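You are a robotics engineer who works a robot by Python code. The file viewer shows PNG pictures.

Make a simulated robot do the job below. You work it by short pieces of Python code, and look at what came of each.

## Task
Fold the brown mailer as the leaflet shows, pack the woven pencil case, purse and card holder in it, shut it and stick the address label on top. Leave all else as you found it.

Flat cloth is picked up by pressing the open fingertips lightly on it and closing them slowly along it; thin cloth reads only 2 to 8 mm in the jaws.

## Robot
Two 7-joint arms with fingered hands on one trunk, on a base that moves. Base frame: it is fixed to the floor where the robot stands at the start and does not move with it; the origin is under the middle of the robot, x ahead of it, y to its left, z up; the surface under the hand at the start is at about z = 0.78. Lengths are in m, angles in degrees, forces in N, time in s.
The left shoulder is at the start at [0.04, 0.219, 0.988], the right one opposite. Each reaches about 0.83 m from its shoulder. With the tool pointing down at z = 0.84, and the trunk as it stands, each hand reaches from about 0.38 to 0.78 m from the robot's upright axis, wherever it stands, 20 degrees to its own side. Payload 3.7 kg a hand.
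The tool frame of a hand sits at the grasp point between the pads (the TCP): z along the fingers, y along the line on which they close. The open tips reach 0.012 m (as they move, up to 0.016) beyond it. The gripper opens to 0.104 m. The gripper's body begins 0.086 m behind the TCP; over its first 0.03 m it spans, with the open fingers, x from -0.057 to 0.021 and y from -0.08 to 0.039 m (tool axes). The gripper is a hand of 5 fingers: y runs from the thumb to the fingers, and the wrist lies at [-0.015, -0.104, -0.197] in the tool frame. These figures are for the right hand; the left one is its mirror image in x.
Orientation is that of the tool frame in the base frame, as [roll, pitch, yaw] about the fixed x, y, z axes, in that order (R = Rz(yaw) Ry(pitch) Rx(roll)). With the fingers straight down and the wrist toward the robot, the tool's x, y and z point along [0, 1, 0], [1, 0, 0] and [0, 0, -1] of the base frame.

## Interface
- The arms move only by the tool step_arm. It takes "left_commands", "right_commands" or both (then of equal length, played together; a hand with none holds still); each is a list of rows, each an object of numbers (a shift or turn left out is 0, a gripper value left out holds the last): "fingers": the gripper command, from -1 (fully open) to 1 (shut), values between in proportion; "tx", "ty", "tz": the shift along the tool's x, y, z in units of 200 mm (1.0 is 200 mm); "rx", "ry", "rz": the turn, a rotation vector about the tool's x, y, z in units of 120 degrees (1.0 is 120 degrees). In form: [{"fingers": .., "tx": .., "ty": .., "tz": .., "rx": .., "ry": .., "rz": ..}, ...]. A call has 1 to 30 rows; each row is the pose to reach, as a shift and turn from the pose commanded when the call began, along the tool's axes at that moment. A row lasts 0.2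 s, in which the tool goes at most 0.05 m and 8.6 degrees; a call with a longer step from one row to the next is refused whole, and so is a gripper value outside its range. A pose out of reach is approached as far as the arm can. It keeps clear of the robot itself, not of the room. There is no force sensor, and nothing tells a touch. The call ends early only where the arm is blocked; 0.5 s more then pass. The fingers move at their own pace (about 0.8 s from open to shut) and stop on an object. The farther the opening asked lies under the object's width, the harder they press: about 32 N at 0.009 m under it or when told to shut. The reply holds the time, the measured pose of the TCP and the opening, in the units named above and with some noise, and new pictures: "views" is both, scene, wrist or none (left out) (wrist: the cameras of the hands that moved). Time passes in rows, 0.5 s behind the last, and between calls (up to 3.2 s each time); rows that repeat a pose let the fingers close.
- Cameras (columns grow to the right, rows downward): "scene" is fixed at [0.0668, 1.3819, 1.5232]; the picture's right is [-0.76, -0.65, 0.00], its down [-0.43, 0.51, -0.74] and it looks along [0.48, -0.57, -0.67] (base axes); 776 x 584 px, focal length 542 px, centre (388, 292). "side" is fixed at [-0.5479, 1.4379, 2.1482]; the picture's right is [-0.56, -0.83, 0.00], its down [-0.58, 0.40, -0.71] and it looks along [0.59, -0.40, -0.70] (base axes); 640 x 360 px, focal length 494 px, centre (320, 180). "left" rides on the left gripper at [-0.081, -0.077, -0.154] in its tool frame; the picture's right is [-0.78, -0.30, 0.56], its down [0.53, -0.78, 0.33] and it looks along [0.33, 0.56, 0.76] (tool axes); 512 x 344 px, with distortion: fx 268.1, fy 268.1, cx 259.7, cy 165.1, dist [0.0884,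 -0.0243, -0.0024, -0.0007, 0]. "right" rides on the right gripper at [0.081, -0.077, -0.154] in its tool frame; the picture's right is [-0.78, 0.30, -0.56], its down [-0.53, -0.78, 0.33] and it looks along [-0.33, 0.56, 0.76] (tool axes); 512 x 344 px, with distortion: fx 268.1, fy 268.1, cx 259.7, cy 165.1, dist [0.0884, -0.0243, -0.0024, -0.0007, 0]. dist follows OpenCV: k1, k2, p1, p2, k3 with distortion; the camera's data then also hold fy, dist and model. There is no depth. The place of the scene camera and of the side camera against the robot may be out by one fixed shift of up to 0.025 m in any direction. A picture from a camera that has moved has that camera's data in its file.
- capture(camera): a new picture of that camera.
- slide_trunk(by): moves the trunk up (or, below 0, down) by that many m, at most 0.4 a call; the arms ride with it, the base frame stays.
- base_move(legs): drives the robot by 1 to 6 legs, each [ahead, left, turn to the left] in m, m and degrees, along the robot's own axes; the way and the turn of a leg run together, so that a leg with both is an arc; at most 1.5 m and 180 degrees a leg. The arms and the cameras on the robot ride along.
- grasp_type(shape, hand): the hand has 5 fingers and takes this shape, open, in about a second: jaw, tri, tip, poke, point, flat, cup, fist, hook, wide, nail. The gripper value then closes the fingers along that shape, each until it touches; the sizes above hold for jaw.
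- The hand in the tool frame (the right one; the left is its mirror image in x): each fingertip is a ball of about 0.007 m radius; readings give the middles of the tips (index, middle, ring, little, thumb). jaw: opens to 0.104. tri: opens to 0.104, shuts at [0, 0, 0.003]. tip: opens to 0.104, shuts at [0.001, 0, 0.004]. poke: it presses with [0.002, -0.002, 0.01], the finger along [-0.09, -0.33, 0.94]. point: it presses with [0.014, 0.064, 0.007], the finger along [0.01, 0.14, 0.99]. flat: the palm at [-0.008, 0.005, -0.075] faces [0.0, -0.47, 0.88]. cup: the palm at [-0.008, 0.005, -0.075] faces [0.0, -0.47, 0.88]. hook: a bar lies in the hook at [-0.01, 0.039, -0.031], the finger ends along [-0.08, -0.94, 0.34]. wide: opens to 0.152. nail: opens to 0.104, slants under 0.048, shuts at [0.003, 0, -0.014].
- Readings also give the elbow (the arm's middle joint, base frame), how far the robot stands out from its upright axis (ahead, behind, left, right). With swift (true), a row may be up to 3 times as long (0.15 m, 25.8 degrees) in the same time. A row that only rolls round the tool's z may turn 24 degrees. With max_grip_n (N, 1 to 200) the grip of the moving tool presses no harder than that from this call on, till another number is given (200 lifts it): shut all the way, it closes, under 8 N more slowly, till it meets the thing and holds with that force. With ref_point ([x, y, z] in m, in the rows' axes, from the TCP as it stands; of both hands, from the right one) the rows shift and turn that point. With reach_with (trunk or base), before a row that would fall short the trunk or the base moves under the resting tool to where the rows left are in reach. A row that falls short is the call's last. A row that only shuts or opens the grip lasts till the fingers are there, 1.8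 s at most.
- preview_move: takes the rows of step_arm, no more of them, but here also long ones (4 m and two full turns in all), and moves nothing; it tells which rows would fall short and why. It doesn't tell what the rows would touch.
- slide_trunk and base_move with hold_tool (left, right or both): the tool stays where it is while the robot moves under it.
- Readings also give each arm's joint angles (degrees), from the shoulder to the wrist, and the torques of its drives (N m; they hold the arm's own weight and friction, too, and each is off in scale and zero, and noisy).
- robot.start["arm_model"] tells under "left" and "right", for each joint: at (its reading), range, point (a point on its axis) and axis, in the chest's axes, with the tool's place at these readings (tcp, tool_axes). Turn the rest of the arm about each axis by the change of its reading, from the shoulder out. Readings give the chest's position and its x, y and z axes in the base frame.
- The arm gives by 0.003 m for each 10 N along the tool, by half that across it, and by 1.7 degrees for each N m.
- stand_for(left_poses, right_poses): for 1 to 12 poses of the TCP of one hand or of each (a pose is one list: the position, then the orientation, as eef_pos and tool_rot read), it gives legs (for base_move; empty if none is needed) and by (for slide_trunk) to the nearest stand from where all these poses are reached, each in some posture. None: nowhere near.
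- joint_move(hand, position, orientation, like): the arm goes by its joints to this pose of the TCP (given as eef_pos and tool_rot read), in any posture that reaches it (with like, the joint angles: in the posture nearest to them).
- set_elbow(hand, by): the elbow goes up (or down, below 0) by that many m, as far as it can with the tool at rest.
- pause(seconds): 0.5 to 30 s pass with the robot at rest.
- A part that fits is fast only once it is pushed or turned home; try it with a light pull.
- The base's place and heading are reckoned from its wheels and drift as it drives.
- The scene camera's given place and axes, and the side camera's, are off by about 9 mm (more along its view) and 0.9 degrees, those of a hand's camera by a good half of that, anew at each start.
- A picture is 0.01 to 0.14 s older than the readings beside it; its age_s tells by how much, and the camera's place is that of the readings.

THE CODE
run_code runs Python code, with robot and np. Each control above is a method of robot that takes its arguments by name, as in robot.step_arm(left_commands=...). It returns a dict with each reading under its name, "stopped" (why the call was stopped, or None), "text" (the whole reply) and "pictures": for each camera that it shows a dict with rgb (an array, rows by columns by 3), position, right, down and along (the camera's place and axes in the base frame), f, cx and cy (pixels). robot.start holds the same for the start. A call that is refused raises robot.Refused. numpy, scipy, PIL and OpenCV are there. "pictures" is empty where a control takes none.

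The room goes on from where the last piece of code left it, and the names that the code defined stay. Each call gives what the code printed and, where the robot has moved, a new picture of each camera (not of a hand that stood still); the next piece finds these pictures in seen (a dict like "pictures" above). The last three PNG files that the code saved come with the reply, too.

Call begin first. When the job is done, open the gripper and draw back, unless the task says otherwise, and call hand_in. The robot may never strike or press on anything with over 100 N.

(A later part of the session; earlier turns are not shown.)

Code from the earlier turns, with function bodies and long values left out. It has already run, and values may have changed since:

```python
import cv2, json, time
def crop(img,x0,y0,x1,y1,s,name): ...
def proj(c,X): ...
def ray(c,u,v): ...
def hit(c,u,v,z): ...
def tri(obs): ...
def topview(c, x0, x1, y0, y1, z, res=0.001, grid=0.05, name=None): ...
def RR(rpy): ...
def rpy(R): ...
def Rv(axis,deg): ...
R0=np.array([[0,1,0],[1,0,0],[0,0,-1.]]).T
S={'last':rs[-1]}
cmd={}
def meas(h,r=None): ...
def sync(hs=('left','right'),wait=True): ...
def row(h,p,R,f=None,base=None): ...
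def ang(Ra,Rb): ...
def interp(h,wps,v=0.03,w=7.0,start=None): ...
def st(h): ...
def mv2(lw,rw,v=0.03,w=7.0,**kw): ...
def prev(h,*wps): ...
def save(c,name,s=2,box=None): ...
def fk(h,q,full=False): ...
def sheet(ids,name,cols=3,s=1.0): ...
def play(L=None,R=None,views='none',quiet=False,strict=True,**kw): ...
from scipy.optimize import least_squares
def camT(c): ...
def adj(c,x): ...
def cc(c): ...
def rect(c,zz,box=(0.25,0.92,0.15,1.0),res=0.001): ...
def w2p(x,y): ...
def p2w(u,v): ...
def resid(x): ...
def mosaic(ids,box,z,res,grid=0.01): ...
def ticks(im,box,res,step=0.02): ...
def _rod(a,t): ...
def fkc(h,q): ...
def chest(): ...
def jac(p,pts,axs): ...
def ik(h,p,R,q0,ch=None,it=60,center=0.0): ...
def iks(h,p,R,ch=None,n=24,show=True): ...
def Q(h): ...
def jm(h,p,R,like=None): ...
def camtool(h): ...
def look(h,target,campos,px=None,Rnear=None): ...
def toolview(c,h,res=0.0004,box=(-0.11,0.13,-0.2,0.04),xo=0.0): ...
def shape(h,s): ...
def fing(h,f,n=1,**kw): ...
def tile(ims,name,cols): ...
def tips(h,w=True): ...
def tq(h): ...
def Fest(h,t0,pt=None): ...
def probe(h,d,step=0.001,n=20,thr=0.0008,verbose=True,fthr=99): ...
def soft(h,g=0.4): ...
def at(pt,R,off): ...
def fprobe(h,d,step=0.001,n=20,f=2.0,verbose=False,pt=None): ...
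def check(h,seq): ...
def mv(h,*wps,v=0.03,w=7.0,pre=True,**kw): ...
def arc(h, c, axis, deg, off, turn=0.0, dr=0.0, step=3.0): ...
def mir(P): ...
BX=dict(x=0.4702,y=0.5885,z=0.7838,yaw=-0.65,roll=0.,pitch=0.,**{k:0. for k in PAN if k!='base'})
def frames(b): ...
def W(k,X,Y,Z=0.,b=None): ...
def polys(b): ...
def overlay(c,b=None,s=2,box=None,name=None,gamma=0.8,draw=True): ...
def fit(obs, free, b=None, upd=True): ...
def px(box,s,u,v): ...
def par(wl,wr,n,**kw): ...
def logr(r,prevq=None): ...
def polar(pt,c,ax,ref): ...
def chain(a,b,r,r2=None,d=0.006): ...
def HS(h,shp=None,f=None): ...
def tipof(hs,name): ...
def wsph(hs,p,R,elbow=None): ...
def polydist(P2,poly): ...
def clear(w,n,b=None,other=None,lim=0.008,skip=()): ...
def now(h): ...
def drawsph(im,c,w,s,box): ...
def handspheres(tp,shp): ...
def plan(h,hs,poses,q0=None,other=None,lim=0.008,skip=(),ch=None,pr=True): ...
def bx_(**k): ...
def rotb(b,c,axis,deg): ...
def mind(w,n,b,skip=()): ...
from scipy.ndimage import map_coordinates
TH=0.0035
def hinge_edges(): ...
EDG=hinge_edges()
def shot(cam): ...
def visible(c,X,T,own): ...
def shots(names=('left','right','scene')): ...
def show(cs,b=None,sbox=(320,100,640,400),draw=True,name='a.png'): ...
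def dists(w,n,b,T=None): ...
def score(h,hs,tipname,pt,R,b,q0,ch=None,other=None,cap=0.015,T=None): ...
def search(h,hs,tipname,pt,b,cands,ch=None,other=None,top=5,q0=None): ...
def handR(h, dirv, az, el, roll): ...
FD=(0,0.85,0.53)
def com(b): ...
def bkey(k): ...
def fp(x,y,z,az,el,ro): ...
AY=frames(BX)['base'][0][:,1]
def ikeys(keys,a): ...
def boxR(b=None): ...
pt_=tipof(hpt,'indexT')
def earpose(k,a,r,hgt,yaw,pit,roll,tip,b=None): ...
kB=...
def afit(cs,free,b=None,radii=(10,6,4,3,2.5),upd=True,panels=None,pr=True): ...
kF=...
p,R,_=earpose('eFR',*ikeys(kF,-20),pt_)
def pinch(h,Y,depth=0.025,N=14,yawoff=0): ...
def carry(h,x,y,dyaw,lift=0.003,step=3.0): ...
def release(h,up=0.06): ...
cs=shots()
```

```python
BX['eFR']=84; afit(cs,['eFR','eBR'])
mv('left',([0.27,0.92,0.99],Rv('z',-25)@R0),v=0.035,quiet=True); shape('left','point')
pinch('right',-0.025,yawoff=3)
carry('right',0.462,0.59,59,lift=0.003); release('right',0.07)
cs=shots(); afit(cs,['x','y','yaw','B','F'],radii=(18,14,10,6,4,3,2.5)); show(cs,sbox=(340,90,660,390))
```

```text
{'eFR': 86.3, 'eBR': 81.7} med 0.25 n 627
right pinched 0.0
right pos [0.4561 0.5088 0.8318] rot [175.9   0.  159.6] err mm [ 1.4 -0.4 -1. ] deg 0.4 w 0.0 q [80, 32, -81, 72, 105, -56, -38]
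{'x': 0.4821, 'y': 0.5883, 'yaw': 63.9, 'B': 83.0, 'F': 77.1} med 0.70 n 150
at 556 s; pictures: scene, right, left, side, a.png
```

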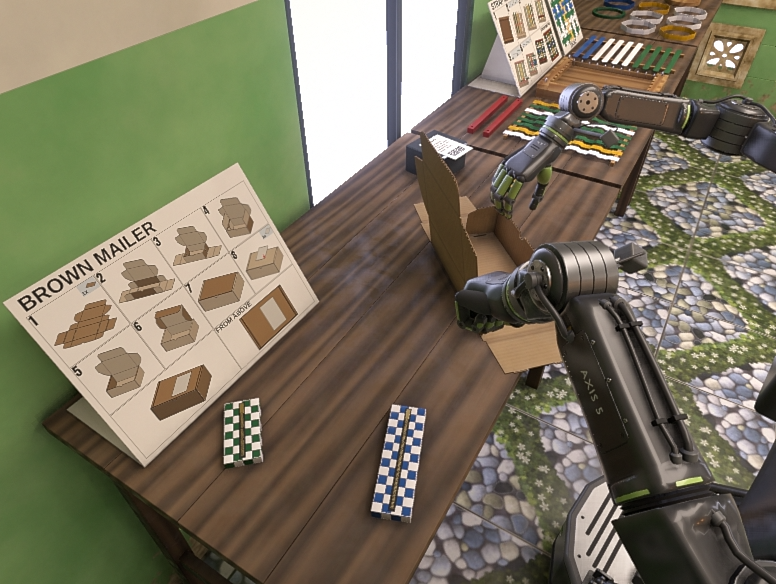

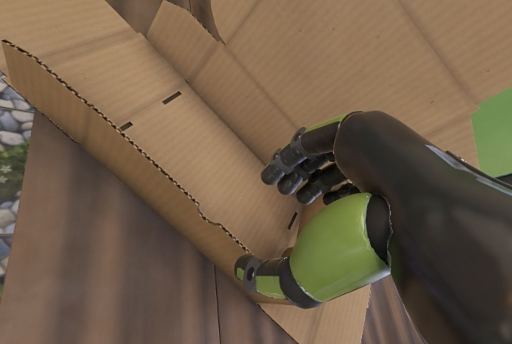

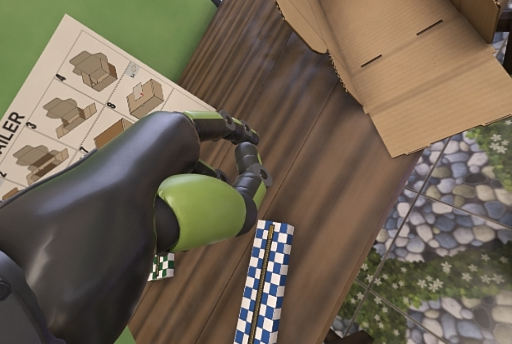

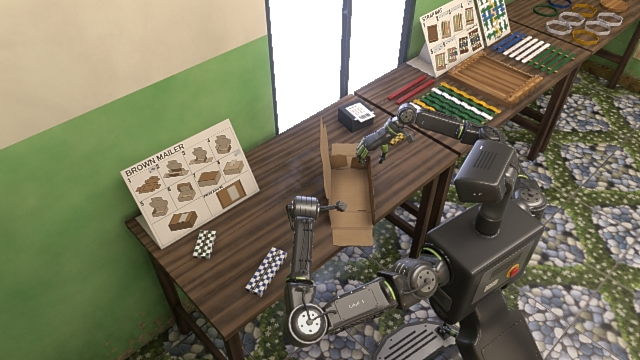

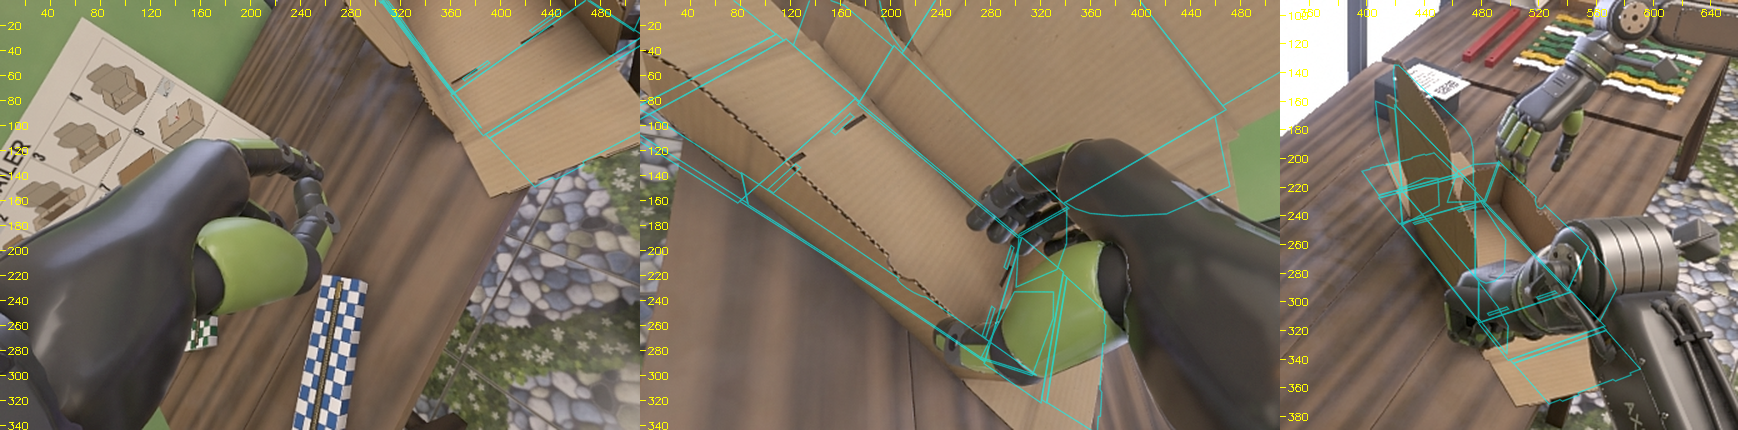

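```python
BX.update(F=86,B=81)
fit([(cs[0],'base',0.039,0.109,372,61),(cs[0],'base',-0.039,0.109,430,27),(cs[1],'base',0.039,0.109,172,98),(cs[1],'base',0.039,-0.109,293,220)],['x','y','yaw'])
afit(cs,['x','y','yaw','B','F']); show(cs,sbox=(340,90,660,390))
```

```text
{'x': 0.4784, 'y': 0.5844, 'yaw': 54.9166} res [2.  1.4 1.3 0.8]
{'x': 0.479, 'y': 0.5848, 'yaw': 55.0, 'B': 81.4, 'F': 85.5} med 0.31 n 530
at 556 s; pictures: a.png
```

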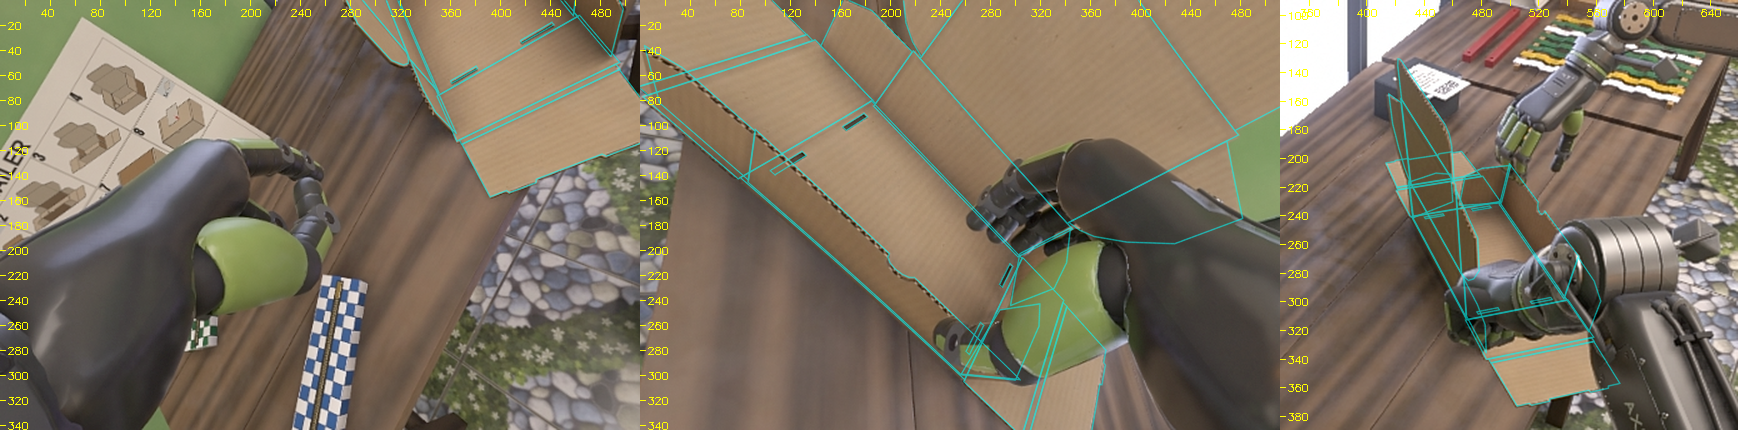

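```python
AX,AY=frames(BX)['base'][0][:,0],frames(BX)['base'][0][:,1]
fing('right',-1,1); hjr=HS('right'); hpl=HS('left'); ptl=tipof(hpl,'indexT')
Rhr=boxR()@Rv('y',4)@R0; phr=at(W('base',-0.022,-0.012,0.007),Rhr,tipof(hjr,'middleT')); wr=plan('right',hjr,[(phr,Rhr)],lim=0.004)[0]
kBL=[(a,r,min(h,0.04),-y,p,ro) for a,r,h,y,p,ro in kB]; kFL=[(a,r,min(h,0.04),-y,p,ro) for a,r,h,y,p,ro in kF]
for k,kk in(('eBL',kBL),('eFL',kFL)):
    print(k); plan('left',hpl,[earpose(k,*ikeys(kk,a),ptl,bx_(eBL=88,B=84)) for a in(-20,0,50,100,135)],other=wr,lim=0.005,skip=(k,))
```

```text
0 [0.434 0.518 0.799] ik ok m54 [77, 31, -80, 81, 82, -58, -8] {'base:indexT': 1, 'base:middleT': 0, 'table:middleT': 3}
eBL
0 [0.377 0.82  0.809] ik ok m42 [77, 64, -86, 102, 94, -43, -16] {}
1 [0.361 0.808 0.811] ik ok m37 [70, 65, -77, 107, 88, -46, -11] {}
2 [0.336 0.756 0.82 ] ik ok m24 [68, 61, -75, 120, 61, -53, 27] {}
3 [0.343 0.695 0.822] ik ok m21 [72, 44, -81, 123, 39, -77, 68] {}
4 [0.372 0.68  0.821] ik ok m28 [77, 38, -86, 116, 39, -78, 75] {}
eFL
0 [0.233 0.628 0.82 ] ik ok m8 [88, 32, -100, 136, 44, -81, 89] {}
1 [0.239 0.647 0.821] ik ok m7 [85, 37, -96, 137, 44, -81, 84] {}
2 [0.276 0.675 0.822] ik ok m11 [79, 45, -90, 133, 42, -76, 72] {}
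3 [0.326 0.671 0.821] ik ok m20 [75, 45, -84, 124, 43, -67, 59] {}
4 [0.35 0.65 0.82] ik ok m28 [73, 41, -80, 116, 48, -63, 48] {}
at 561 s; pictures: scene, right, side
```

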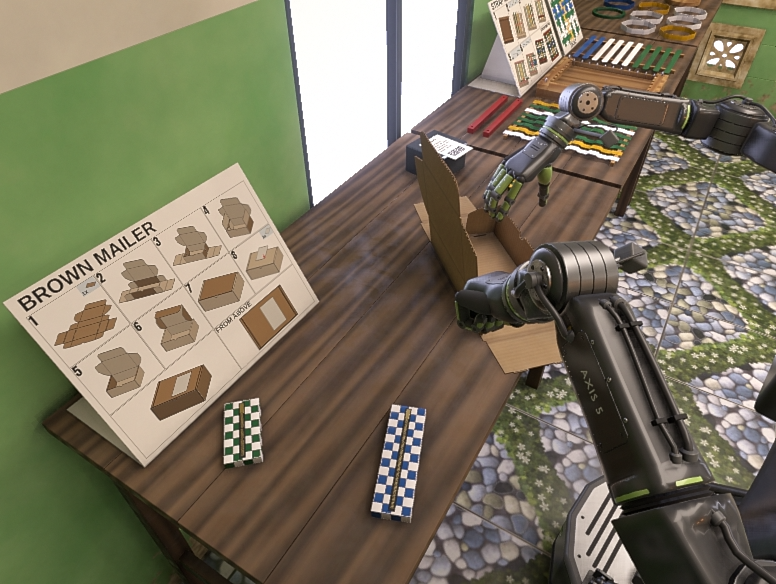

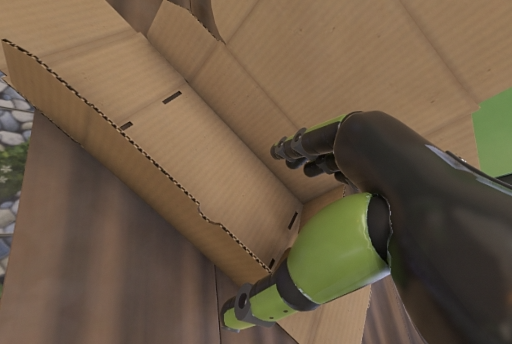

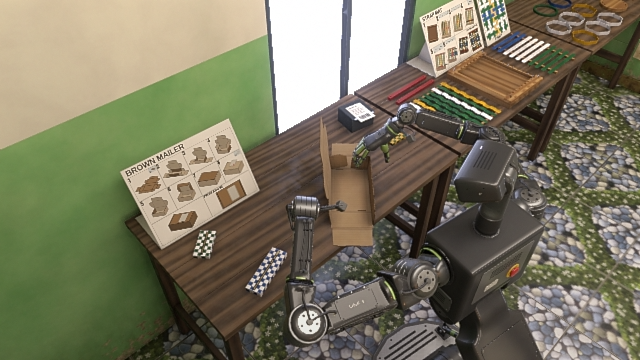

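```python
mv('right',(phr+[0,0,0.10],Rhr),(phr+[0,0,0.01],Rhr),v=0.025,quiet=True); soft('right'); fprobe('right',[0,0,-1],step=0.0015,n=20,f=13,pt=1)
bb=bx_(B=84,F=88)
p,R,_=earpose('eBL',*ikeys(kBL,-20),ptl,bx_())
mv('left',(p+AY*0.04+AX*0.02+[0,0,0.08],R),(p+AY*0.02+AX*0.005,R),(p,R),v=0.025,quiet=True); soft('left')
mv('left',*[earpose('eBL',*ikeys(kBL,a),ptl,bb)[:2] for a in np.arange(-15,136,5)],quiet=True)
afit(shots(('right','left')),['B','eBL'],b=bx_(eBL=130),upd=False)
mv('left',*[earpose('eBL',*ikeys(kBL,a),ptl,bb)[:2] for a in np.arange(125,69,-5)],quiet=True)
mv('left',(cmd['left'][0]+AY*0.02+[0,0,0.07],None),quiet=True)
BX['eBL']=86
p,R,_=earpose('eFL',*ikeys(kFL,-20),ptl,bx_())
mv('left',(p+[0,0,0.07],R),(p,R),v=0.025,quiet=True); soft('left')
mv('left',*[earpose('eFL',*ikeys(kFL,a),ptl,bb)[:2] for a in np.arange(-15,136,5)],quiet=True)
afit(shots(('right','left')),['F','eFL'],b=bx_(eFL=130),upd=False)
mv('left',*[earpose('eFL',*ikeys(kFL,a),ptl,bb)[:2] for a in np.arange(125,69,-5)],quiet=True)
mv('left',(cmd['left'][0]+AY*0.02+AX*0.03+[0,0,0.07],None),quiet=True)
BX.update(eFL=86); cs=shots(); afit(cs,['x','y','yaw','B','eBL','F','eFL']); show(cs,sbox=(340,90,660,390))
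```

```text
right touch [-0.2, -0.7, -0.6, -0.1, -0.5, 2.5, 4.0, 5.8, 7.1, 10.1, 10.7, 13.8] F [-5.3 -3.8 13.8]
{'B': 83.2, 'eBL': 136.6} med 1.00 n 134
{'F': 88.9, 'eFL': 138.0} med 0.50 n 209
{'x': 0.4799, 'y': 0.5866, 'yaw': 55.0, 'B': 81.8, 'eBL': 95.4, 'F': 86.0, 'eFL': 97.0} med 0.27 n 565
at 604 s; pictures: scene, right, left, side, a.png
```

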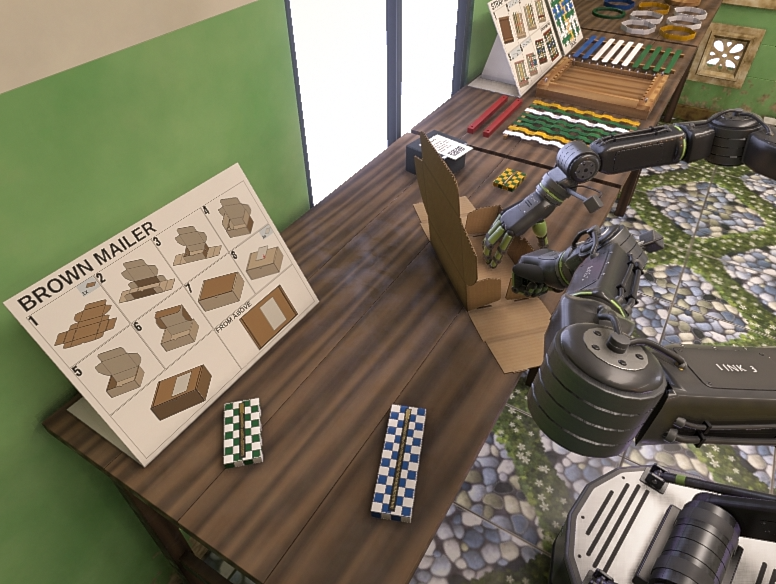

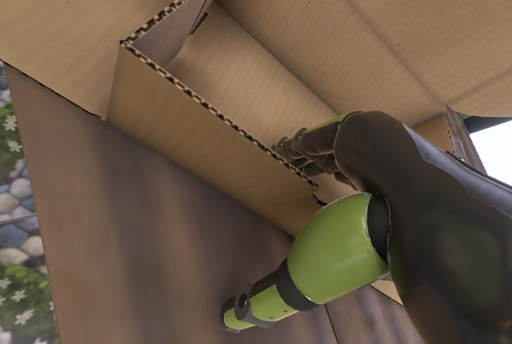

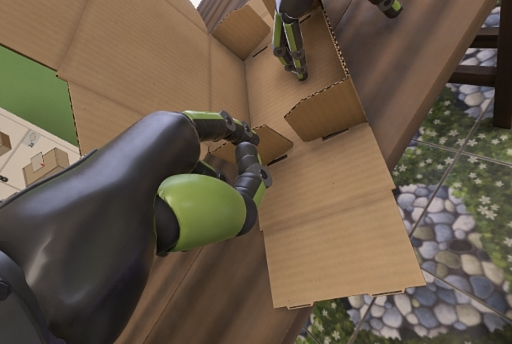

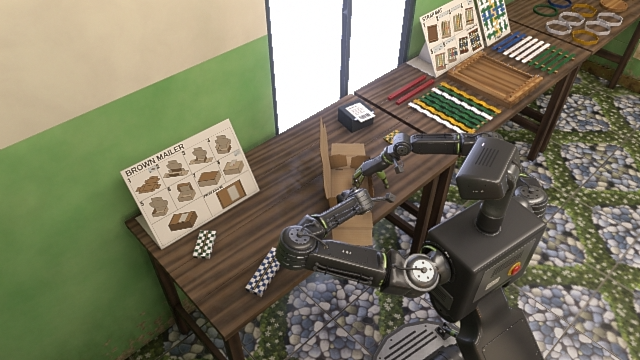

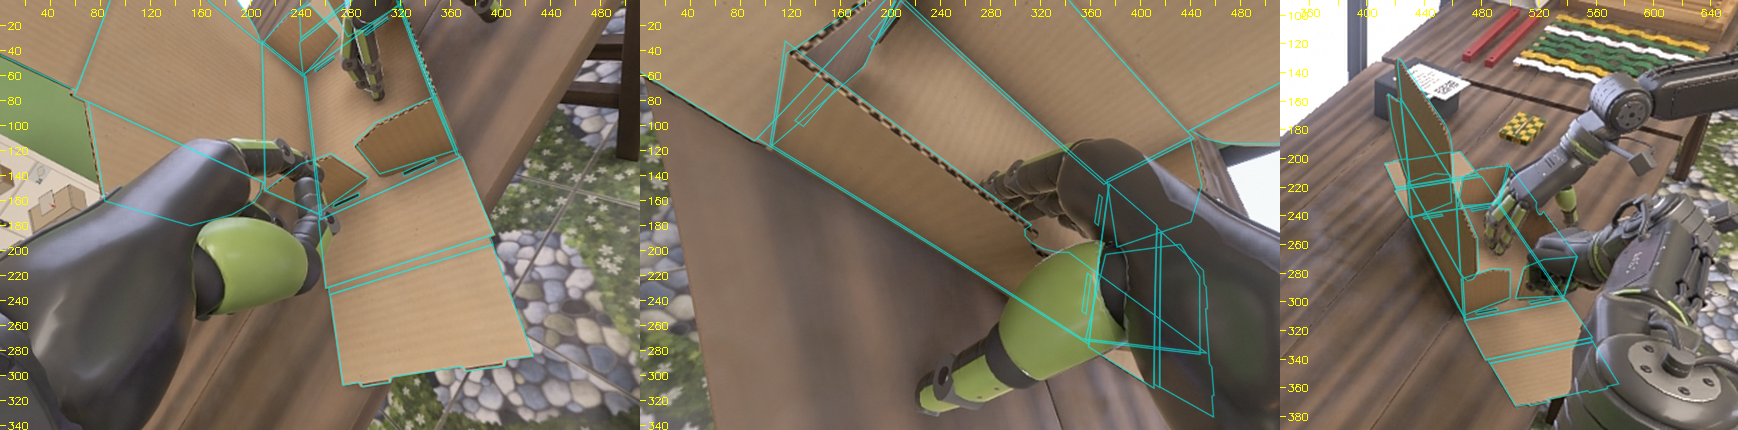

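```python
def earin(k,a,r,hgt,yaw,pit,tip):
    b=bx_(); b[k]=a; sx=1 if k[1]=='B' else -1; sy=1 if k[2]=='L' else -1
    R=boxR(b)@Rv('z',yaw)@Rv('y',pit)@R0
    return at(W(k,sx*(0.0733+hgt),sy*(0.1125+r),0.007,b),R,tip),R,b
wr=now('right')
for k,yw in(('eFL',-85),('eBL',-72)):
    plan('left',hpl,[earin(k,a,0.054,0.052,yw,14,ptl) for a in(106,72)],other=wr,lim=0.005)
```

```text
0 [0.345 0.657 0.852] ik ok m40 [91, 33, -92, 104, 75, -71, 44] {'eFL:indexT': 0, 'eFL:index2': 3, 'eFL:index3': 1}
1 [0.322 0.679 0.853] ik ok m34 [89, 38, -89, 110, 73, -74, 45] {'eFL:indexT': 0, 'eFL:index2': 4, 'eFL:index3': 1}
0 [0.371 0.695 0.856] ik ok m42 [92, 36, -93, 101, 73, -73, 51] {'eBL:indexT': 0, 'eBL:index2': 3, 'eBL:index3': 1, 'wL:little1': 3, 'wL:palm': 2}
1 [0.342 0.709 0.856] ik ok m35 [90, 41, -90, 109, 72, -76, 54] {'eBL:indexT': 0, 'eBL:index2': 3, 'eBL:index3': 1}
at 604 s; pictures: none, as the robot has not moved
```

```python
def earback(k,yw,a1):
    p,R,_=earin(k,108,0.054,0.052,yw,14,ptl)
    mv('left',(p+[0,0,0.04],R),(p,R),v=0.02,quiet=True)
    mv('left',*[earin(k,a,0.054,0.052,yw,14,ptl)[:2] for a in list(np.arange(104,a1-1,-4))+[a1,a1,84,96,104]],quiet=True)
    mv('left',(cmd['left'][0]+[0,0,0.04],None),v=0.02,quiet=True)
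earback('eFL',-85,72); earback('eBL',-66,72)
mv('left',(cmd['left'][0]+AY*0.05+[0,0,0.02],boxR()@Rv('z',-85)@R0),quiet=True)
BX.update(eFL=90,eBL=90); cs=shots(); afit(cs,['x','y','yaw','B','eBL','F','eFL']); show(cs,sbox=(340,90,660,390))
```

```text
{'x': 0.4802, 'y': 0.5856, 'yaw': 54.9, 'B': 81.7, 'eBL': 82.7, 'F': 85.7, 'eFL': 83.0} med 0.43 n 547
at 620 s; pictures: scene, left, side, a.png
```

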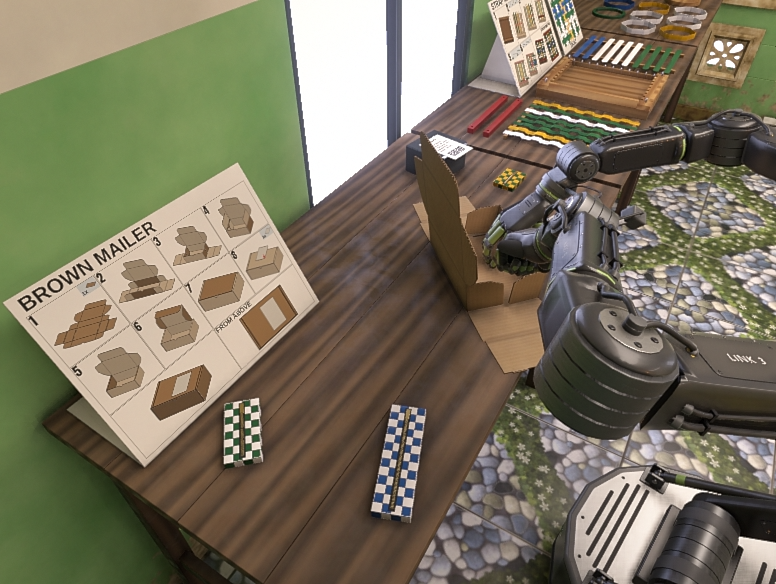

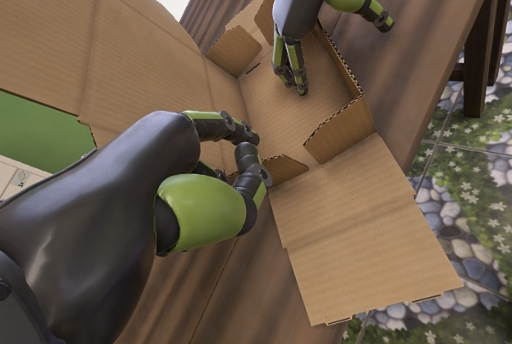

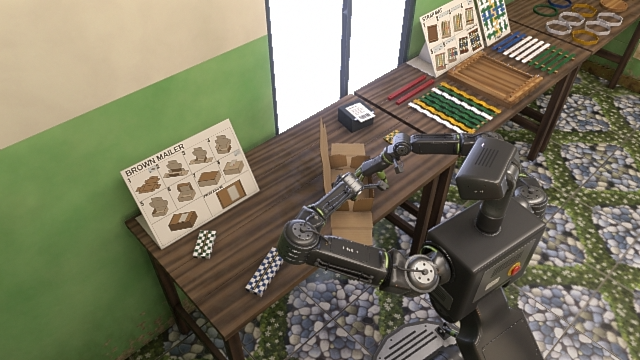

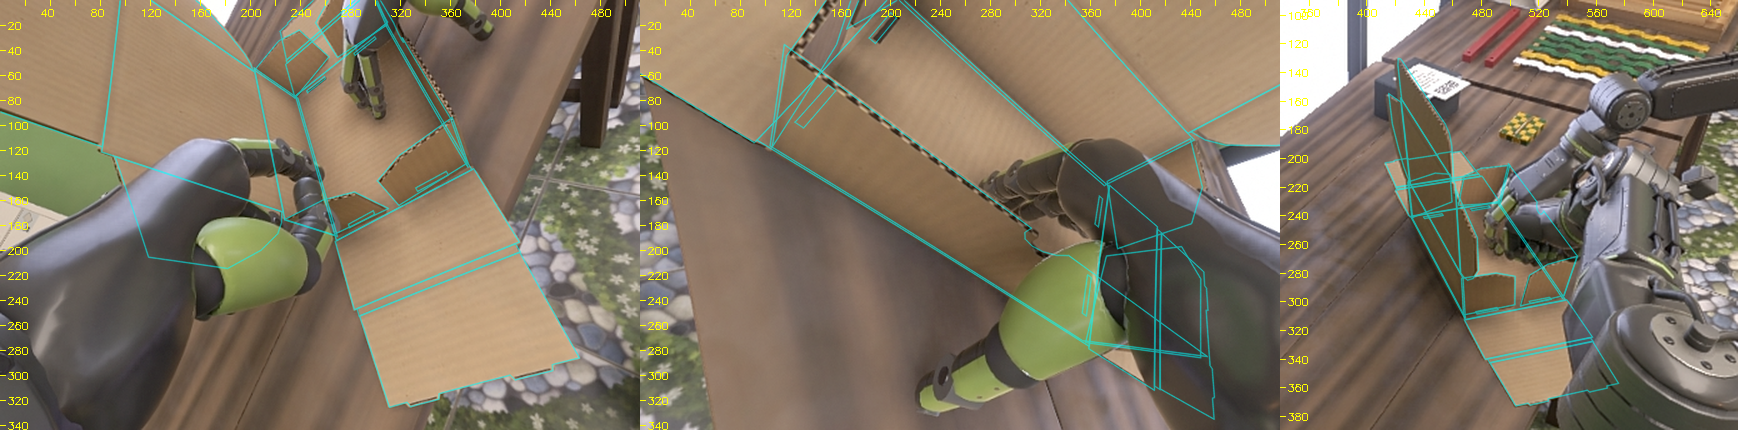

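```python
def sidept(sd,u,z,X): 
    sg=1 if sd=='L' else -1; return W('base',X,sg*(0.1175-u),z-0.0017)
def sdir(be): be=np.radians(be); return np.array([-np.cos(be),np.sin(be)]),np.array([-np.sin(be),-np.cos(be)])
def inner_pt(al,ph,r,off=0.0088):
    d,n=sdir(al+ph); return 0.0735*sdir(al)[0]+0.007*sdir(al+ph/2)[0]+r*d+off*n
def outer_pt(al,s,off=0.0093):
    d,n=sdir(al); return s*d+off*n
def sideb(sd,al,ph,b=None):
    b=dict(b or BX); b.update({'o'+sd:al,'s'+sd:ph/2,'i'+sd:ph/2})
    if al>75:
        for k in('eF'+sd,'eB'+sd): b[k]=90
    return b
hfl=HS('left','flat'); mtl=tipof(hfl,'middleT')
k1=[(0,-3,0,0.045,-0.035,-4),(1,0,0,0.045,-0.035,-4),(2,20,14,0.046,-0.035,-4),(3,45,28,0.047,-0.03,0),(4,70,44,0.048,-0.025,10),(5,90,56,0.05,-0.02,25),(6,90,80,0.052,-0.02,35),(7,90,100,0.052,-0.02,42)]
def p1(sd,s,tip):
    _,al,ph,r,X,el=ikeys(k1,s); h='left' if sd=='L' else 'right'; R=handR(h,FD,BX['yaw']+(-90 if sd=='L' else 90),el,0)
    return at(sidept(sd,*inner_pt(al,ph,r),X),R,tip),R,sideb(sd,max(al,0),ph)
Rhr=boxR()@Rv('y',4)@R0; phr=at(W('base',-0.022,-0.038,0.007),Rhr,tipof(hjr,'middleT')); wr=plan('right',hjr,[(phr,Rhr)],lim=0.008)[0]
iks('left',*p1('L',0,mtl)[:2])
plan('left',hfl,[p1('L',s,mtl) for s in range(7,-1,-1)],other=wr,lim=0.005);
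```

```text
0 [0.456 0.504 0.799] ik ok m52 [76, 29, -79, 73, 85, -58, -15] {'base:middle3': 5, 'base:ringT': 4, 'base:middleT': 0, 'base:indexT': 1, 'base:index3': 6, 'table:indexT': 4, 'table:ringT': 8, 'table:middleT': 3}
   [  39   66 -107  126  -70  -46  118] margin 18 elbow [0.   1.1  0.96]
   [-36  16   0 126  70 -29 -61] margin 18 elbow [-0.25  0.9   0.82]
   [  2  65 -66 126 -70 -31 109] margin 18 elbow [-0.07  1.09  0.92]
   [ 11  66 -75 126 110  35 -69] margin 18 elbow [-0.05  1.1   0.93]
   [-34  34 -12 126  51 -11 -33] margin 18 elbow [-0.22  0.99  0.84]
   [ -36    8    5  126 -110   37  113] margin 18 elbow [-0.25  0.86  0.81]
0 [0.326 0.656 0.859] ik ok m33 [91, 37, -91, 111, 72, -68, 43] {'iL:middle3': 4, 'iL:ringT': 5, 'iL:middleT': 0}
1 [0.323 0.658 0.865] ik ok m27 [85, 41, -85, 117, 64, -68, 46] {'iL:middle3': 5, 'iL:middleT': 0}
2 [0.315 0.664 0.865] ik ok m18 [77, 47, -81, 126, 51, -64, 50] {'iL:middleT': 0}
3 [0.278 0.684 0.848] ik ok m4 [59, 60, -77, 140, 22, -53, 59] {'iL:middleT': 0}
4 [0.232 0.71  0.81 ] ik FAIL 0.002 m0 [31, 70, -72, 144, -17, -40, 75] {'iL:middle3': 5, 'iL:middleT': 0}
5 [0.2   0.727 0.751] ik ok m7 [7, 71, -65, 137, -53, -33, 96] {'iL:middle3': 2, 'iL:middleT': 0}
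6 [0.194 0.731 0.695] ik ok m17 [-3, 65, -59, 127, -68, -29, 106] {'iL:middle2': -3, 'iL:index2': -2, 'iL:middle3': -3, 'iL:ringT': 1, 'iL:middleT': 0, 'iL:ring2': 0, 'iL:indexT': 2, 'iL:index3': -2, 'iL:ring3': 0}
7 [0.194 0.73  0.689] ik ok m18 [-6, 63, -55, 126, -69, -27, 105] {'iL:middle2': 3, 'iL:index2': 4, 'iL:middle3': 4, 'iL:index3': 4}
at 620 s; pictures: none, as the robot has not moved
```

```python
mv('right',(cmd['right'][0]+[0,0,0.02],None),quiet=True)
mv('left',([0.26,0.78,0.90],boxR()@Rv('z',-90)@R0),quiet=True)
r=robot.slide_trunk(by=0.09); S['last']=r; robot.pause(seconds=0.5); sync(); print(S['last']['chest position'])
shape('left','flat'); hfl=HS('left'); mtl=tipof(hfl,'middleT'); print(mtl)
mv('right',(phr+[0,0,0.10],Rhr),(phr+[0,0,0.01],Rhr),v=0.025,quiet=True); soft('right'); fprobe('right',[0,0,-1],step=0.0015,n=20,f=15,pt=1)
wr=now('right')
p,R,_=p1('L',0,mtl); Rm=handR('left',FD,BX['yaw']-90,22,0)
pre=[(at(sidept('L',-0.185,0.06,-0.035),Rm,mtl),Rm),(p+AY*0.055+[0,0,0.0],R),(p,R)]
plan('left',hfl,pre+[p1('L',s,mtl) for s in range(1,8)],other=wr,lim=0.003,skip=('iL',))
print(prev('left',*pre,*[p1('L',s,mtl)[:2] for s in range(1,8)]))
```

```text
[-0.125, 0.5979, 1.1617]
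[ 0.0111  0.1018 -0.0169]
right touch [-0.5, -0.2, -0.3, -0.5, -0.7, 1.4, 3.1, 6.0, 7.1, 10.3, 12.2, 15.0] F [-3.8 -3.6 15. ]
0 [0.126 0.778 0.808] ik FAIL 0.024 m0 [30, 82, -90, 144, -15, -40, 72] {}
1 [0.151 0.76  0.693] ik ok m36 [7, 62, -84, 108, -96, -43, 135] {}
2 [0.196 0.729 0.693] ik ok m38 [8, 56, -76, 106, -89, -35, 128] {}
3 [0.195 0.729 0.7  ] ik ok m36 [6, 57, -73, 108, -89, -33, 127] {}
4 [0.201 0.725 0.755] ik ok m24 [0, 61, -63, 120, -75, -29, 112] {}
5 [0.233 0.709 0.814] ik ok m14 [13, 62, -64, 130, -35, -31, 81] {}
6 [0.28  0.682 0.852] ik ok m13 [38, 56, -72, 131, 6, -45, 57] {}
7 [0.318 0.662 0.868] ik ok m23 [56, 45, -74, 121, 36, -60, 44] {}
8 [0.327 0.655 0.867] ik ok m31 [63, 39, -77, 113, 48, -68, 40] {}
9 [0.329 0.654 0.861] ik ok m37 [68, 35, -80, 107, 56, -70, 39] {}
left hand would fall short: row 1, 2 (row 1: joint 4 at its end (1 is at the shoulder); short by 0.159 m and 7.0 degrees; another posture of the arm reaches the last pose; with reach_with the robot looks for a place from which the rows are in reach)
left fingertips at the last pose, as now bent (base frame): [[0.403, 0.588, 0.865], [0.425, 0.6, 0.862], [0.43, 0.622, 0.867], [0.428, 0.651, 0.883], [0.359, 0.584, 0.897]]
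at 638 s; pictures: scene, right, left, side
```

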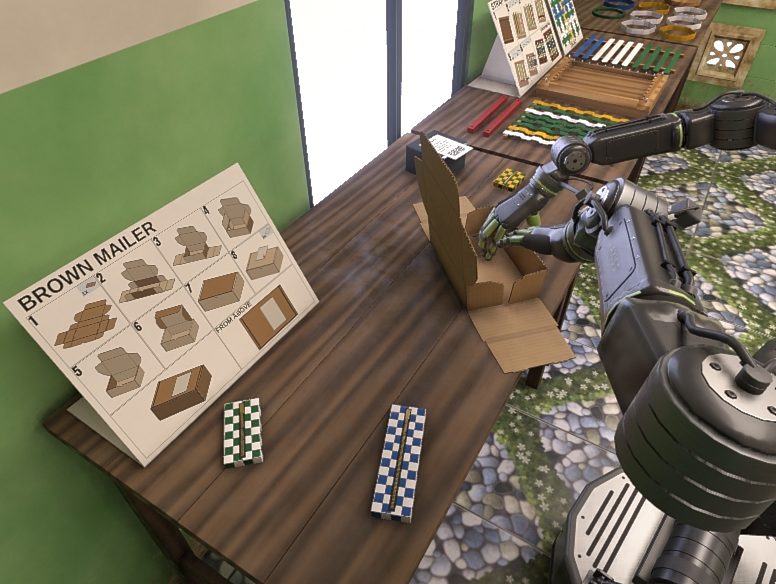

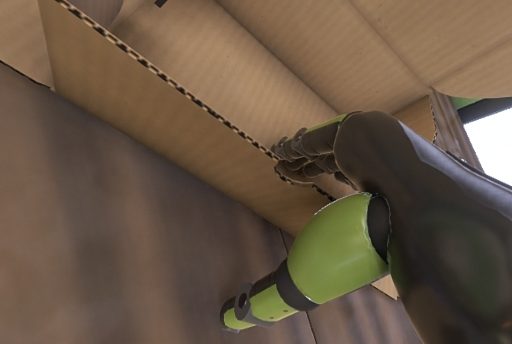

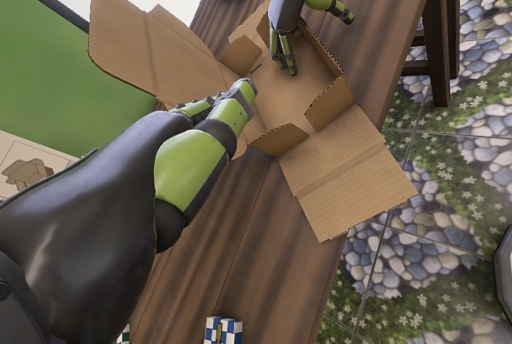

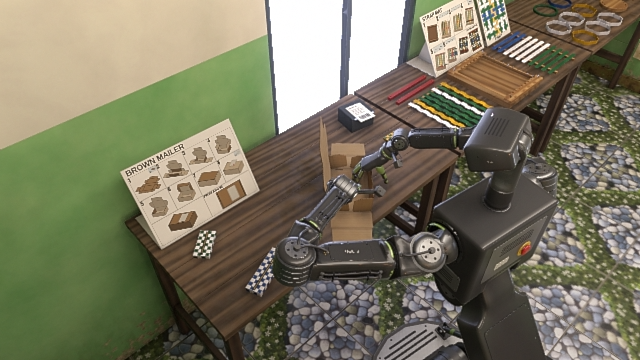

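```python
def fpl(x,y,z,az,el,ro=0): R=handR('left',FD,az,el,ro); return at([x,y,z],R,mtl),R
print(Q('left'),tips('left')[1])
pre=[fpl(0.29,0.78,0.90,-65,40),fpl(0.22,0.79,0.86,-72,22),fpl(0.195,0.765,0.79,-58,5),(p+AY*0.055,R),(p,R)]
seq=interp('left',pre+[p1('L',s,mtl)[:2] for s in range(1,8)],v=0.04,w=8); print(len(seq),check('left',seq))
plan('left',hfl,[a[:2] for a in interp('left',pre,v=0.06,w=12)],other=wr,lim=0.01);
```

```text
[ 120.3   68.5 -118.5  135.    75.9  -51.3   37.7] [0.3527 0.7285 1.0084]
28 (True, 'every row is in reach\nleft fingertips at the last pose, as now bent (base frame): [[0.402, 0.588, 0.866], [0.425, 0.6, 0.862], [0.43, 0.622, 0.867], [0.428, 0.651, 0.883], [0.359, 0.584, 0.897]]')
0 [0.252 0.81  0.959] ik ok m13 [86, 77, -87, 131, 82, -56, 12] {}
1 [0.244 0.839 0.928] ik ok m18 [74, 79, -80, 126, 89, -56, -9] {}
2 [0.236 0.869 0.898] ik ok m23 [66, 80, -76, 121, 95, -58, -28] {}
3 [0.208 0.874 0.862] ik ok m23 [52, 87, -74, 121, 106, -43, -49] {}
4 [0.179 0.879 0.826] ik ok m27 [41, 91, -76, 117, 130, -34, -82] {}
5 [0.16  0.854 0.777] ik ok m28 [-37, 72, -2, 116, 125, -31, -88] {}
6 [0.142 0.83  0.729] ik ok m30 [-36, 32, 12, 110, 101, -55, -88] {}
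7 [0.145 0.806 0.717] ik ok m31 [-35, 15, 18, 110, 91, -59, -89] {}
8 [0.148 0.783 0.705] ik ok m29 [-37, 7, 16, 110, 91, -53, -93] {}
9 [0.151 0.76  0.693] ik ok m27 [-39, 5, 10, 108, 97, -41, -101] {}
10 [0.196 0.729 0.693] ik ok m34 [-32, 11, -1, 106, 93, -29, -93] {'iL:middle1': 4, 'iL:middle2': -4, 'iL:index2': 0, 'iL:middle3': -1, 'iL:middleT': 7, 'iL:ring2': 3, 'iL:indexT': 6, 'iL:index3': 1, 'iL:ring3': 4, 'table:ringT': 9}
at 640 s; pictures: scene, side
```

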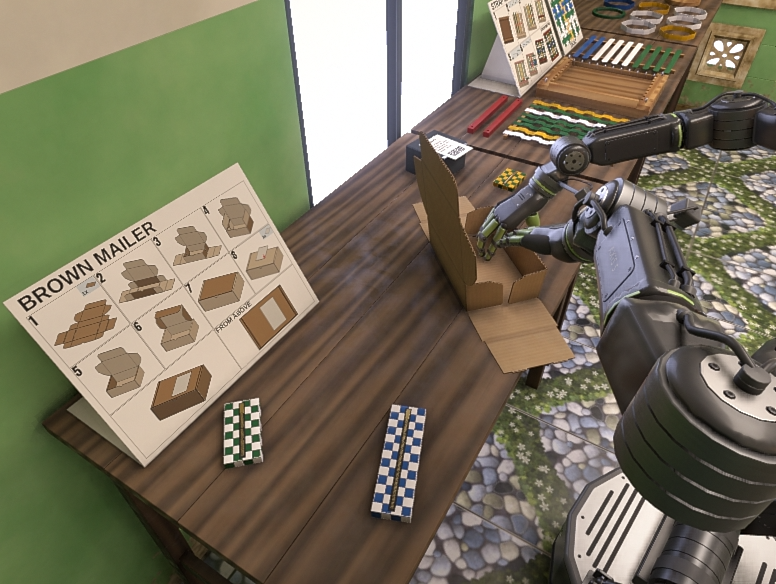

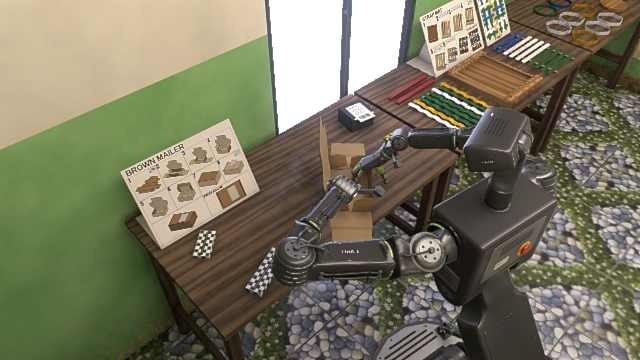

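```python
dz=np.array([0,0,-0.009])
mv('left',*pre[:3],(pre[3][0]+dz,R),v=0.03,quiet=True); soft('left'); mv('left',(p+dz,R),v=0.012)
t0=tq('left')
mv('left',*[p1('L',s,mtl)[:2] for s in np.arange(0,3.01,0.125)]); print(np.round(Fest('left',t0,tips('left')[1]),1))
BX.update(oL=45,sL=14,iL=14); cs=shots(); afit(cs,['x','y','yaw','oL','iL'],radii=(14,10,6,4,3)); show(cs,sbox=(380,130,680,410))
```

```text
left pos [0.1974 0.7277 0.685 ] rot [144.1   0.   54.7] err mm [ 1.4 -1.   0.7] deg 0.2 w 0.0 q [-31, 17, -7, 105, 100, -22, -96]
left pos [0.2355 0.7077 0.8125] rot [147.9   0.1  54.8] err mm [ 2.1 -0.9 -1.7] deg 0.2 w 0.0 q [-25, 12, -3, 130, 45, -42, -36]
[-2.7  0.3 -2.5]
{'x': 0.4812, 'y': 0.5875, 'yaw': 55.1, 'oL': 56.6, 'iL': -6.7} med 0.46 n 490
at 656 s; pictures: scene, left, side, a.png
```

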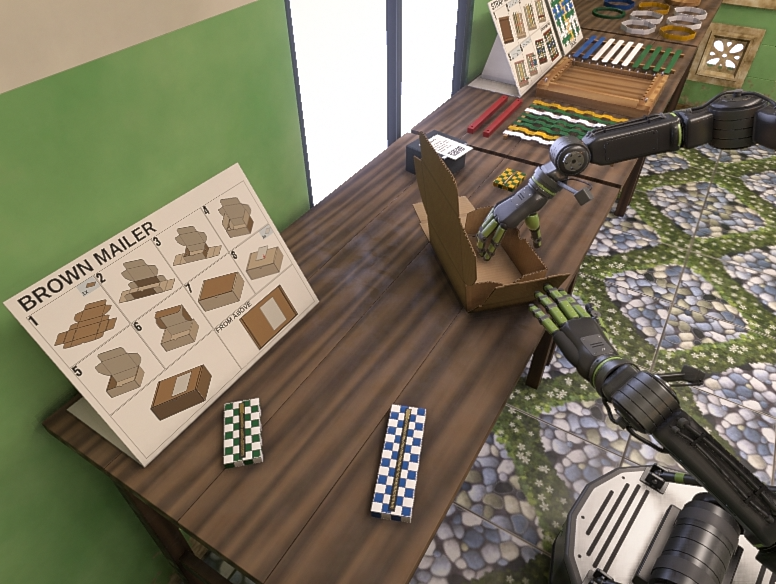

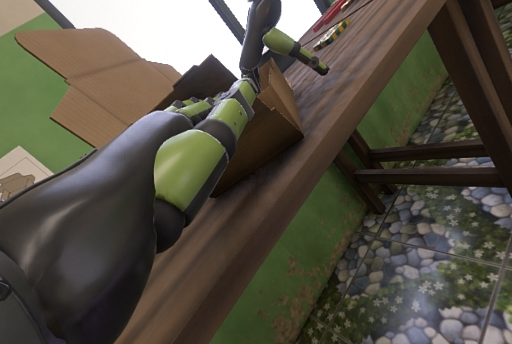

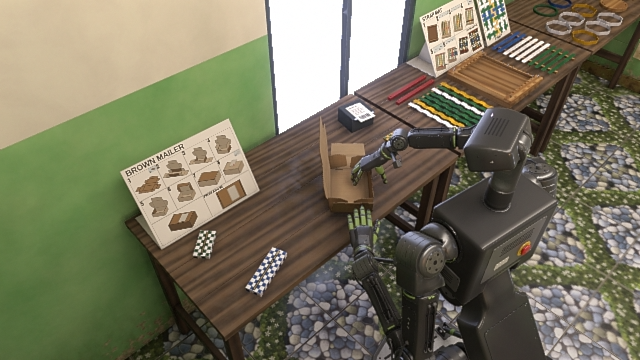

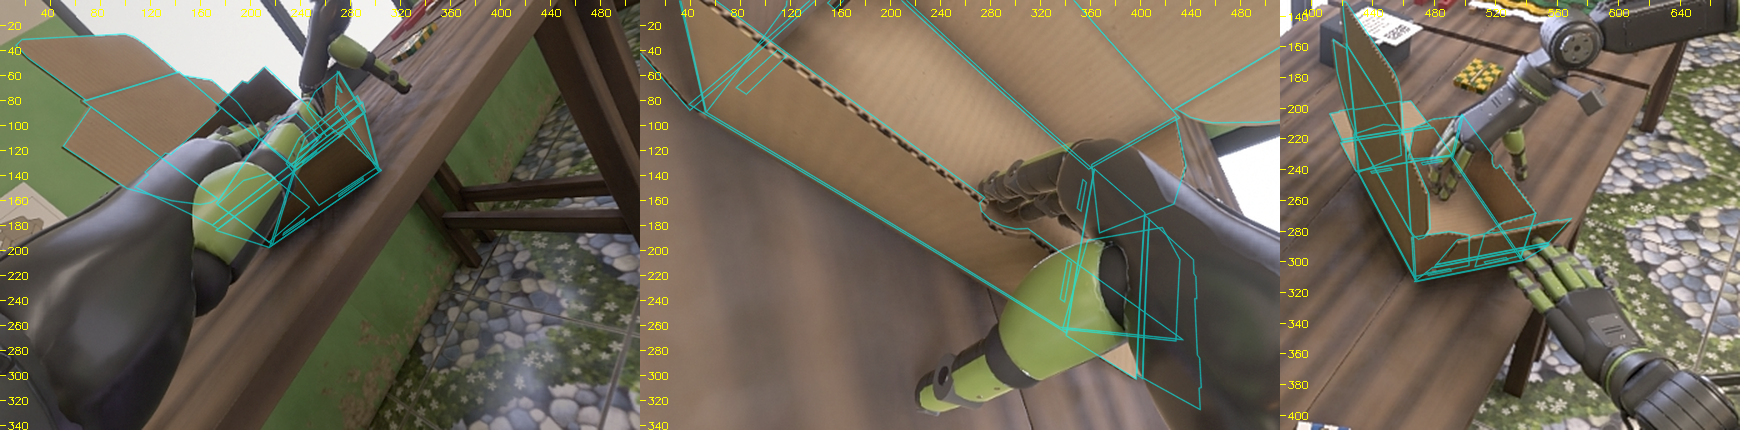

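```python
_frames=frames
def frames(b):
    if b.get('tie',True):
        b=dict(b)
        for sd in'LR':
            if 'p'+sd in b: b['s'+sd]=b['p'+sd]/2+b.get('d'+sd,0); b['i'+sd]=b['p'+sd]/2-b.get('d'+sd,0)
    return _frames(b)
BX.update(pL=8,pR=0,dL=0,dR=0)
def sideb(sd,al,ph,b=None):
    b=dict(b or BX); b.update({'o'+sd:al,'p'+sd:ph})
    if al>80:
        for k in('eF'+sd,'eB'+sd): b[k]=90
    return b
mv('left',*[p1('L',s,mtl)[:2] for s in np.arange(3.125,5.01,0.125)]); print(np.round(Fest('left',t0,tips('left')[1]),1))
BX.update(sideb('L',90,56)); cs=shots(); afit(cs,['x','y','yaw','oL','pL','B','F'],radii=(10,6,4,3)); show(cs,sbox=(380,130,680,410))
```

```text
left pos [0.3207 0.6633 0.8682] rot [172.5   0.   54.8] err mm [2.3 0.2 0.2] deg 0.6 w 0.0 q [18, 13, -22, 121, 24, -86, 0]
[-9.8  3.6 -0. ]
{'x': 0.4813, 'y': 0.5867, 'yaw': 55.0, 'oL': 95.4, 'pL': 43.5, 'B': 81.7, 'F': 85.7} med 0.35 n 447
at 662 s; pictures: scene, left, side, a.png
```

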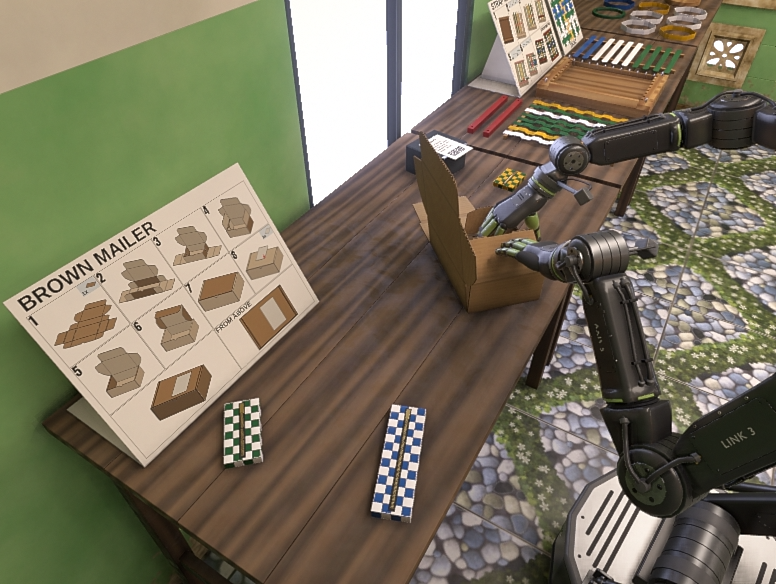

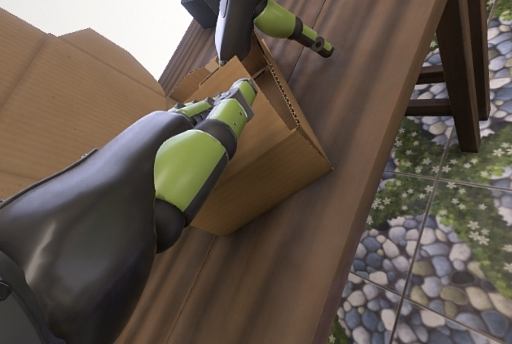

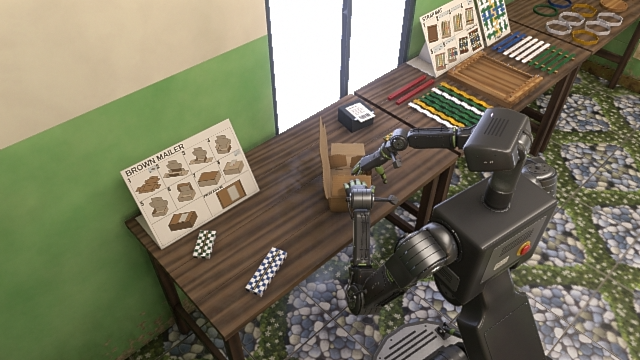

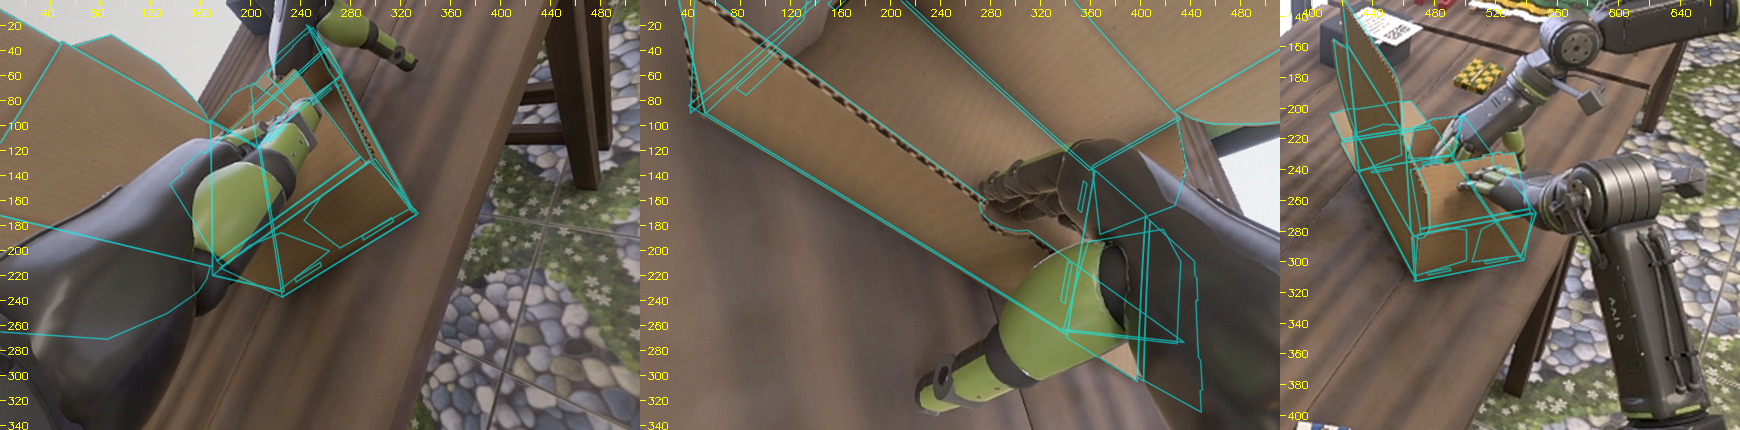

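```python
mv('left',*[p1('L',s,mtl)[:2] for s in np.arange(5.125,7.01,0.125)]); print(np.round(Fest('left',t0,tips('left')[1]),1))
BX.update(sideb('L',90,98)); cs=shots(); afit(cs,['x','y','yaw','oL','pL','B','F'],radii=(10,6,4,3)); show(cs,sbox=(380,130,680,410))
tile([overlay(cs[0],s=3,box=(150,20,400,260),draw=False)[:720],overlay(cs[2],s=5,box=(440,190,590,334),draw=False)],'b.png',2)
```

```text
left pos [0.3336 0.6521 0.8609] rot [-170.4    0.    54.8] err mm [ 3.4 -2.3  0. ] deg 0.5 w 0.0 q [34, 12, -32, 107, 29, -100, 8]
[-2.4 -1.5 -4.2]
{'x': 0.4813, 'y': 0.5859, 'yaw': 55.0, 'oL': 94.1, 'pL': 87.2, 'B': 82.0, 'F': 85.6} med 0.48 n 433
at 667 s; pictures: scene, left, side, a.png, b.png
```

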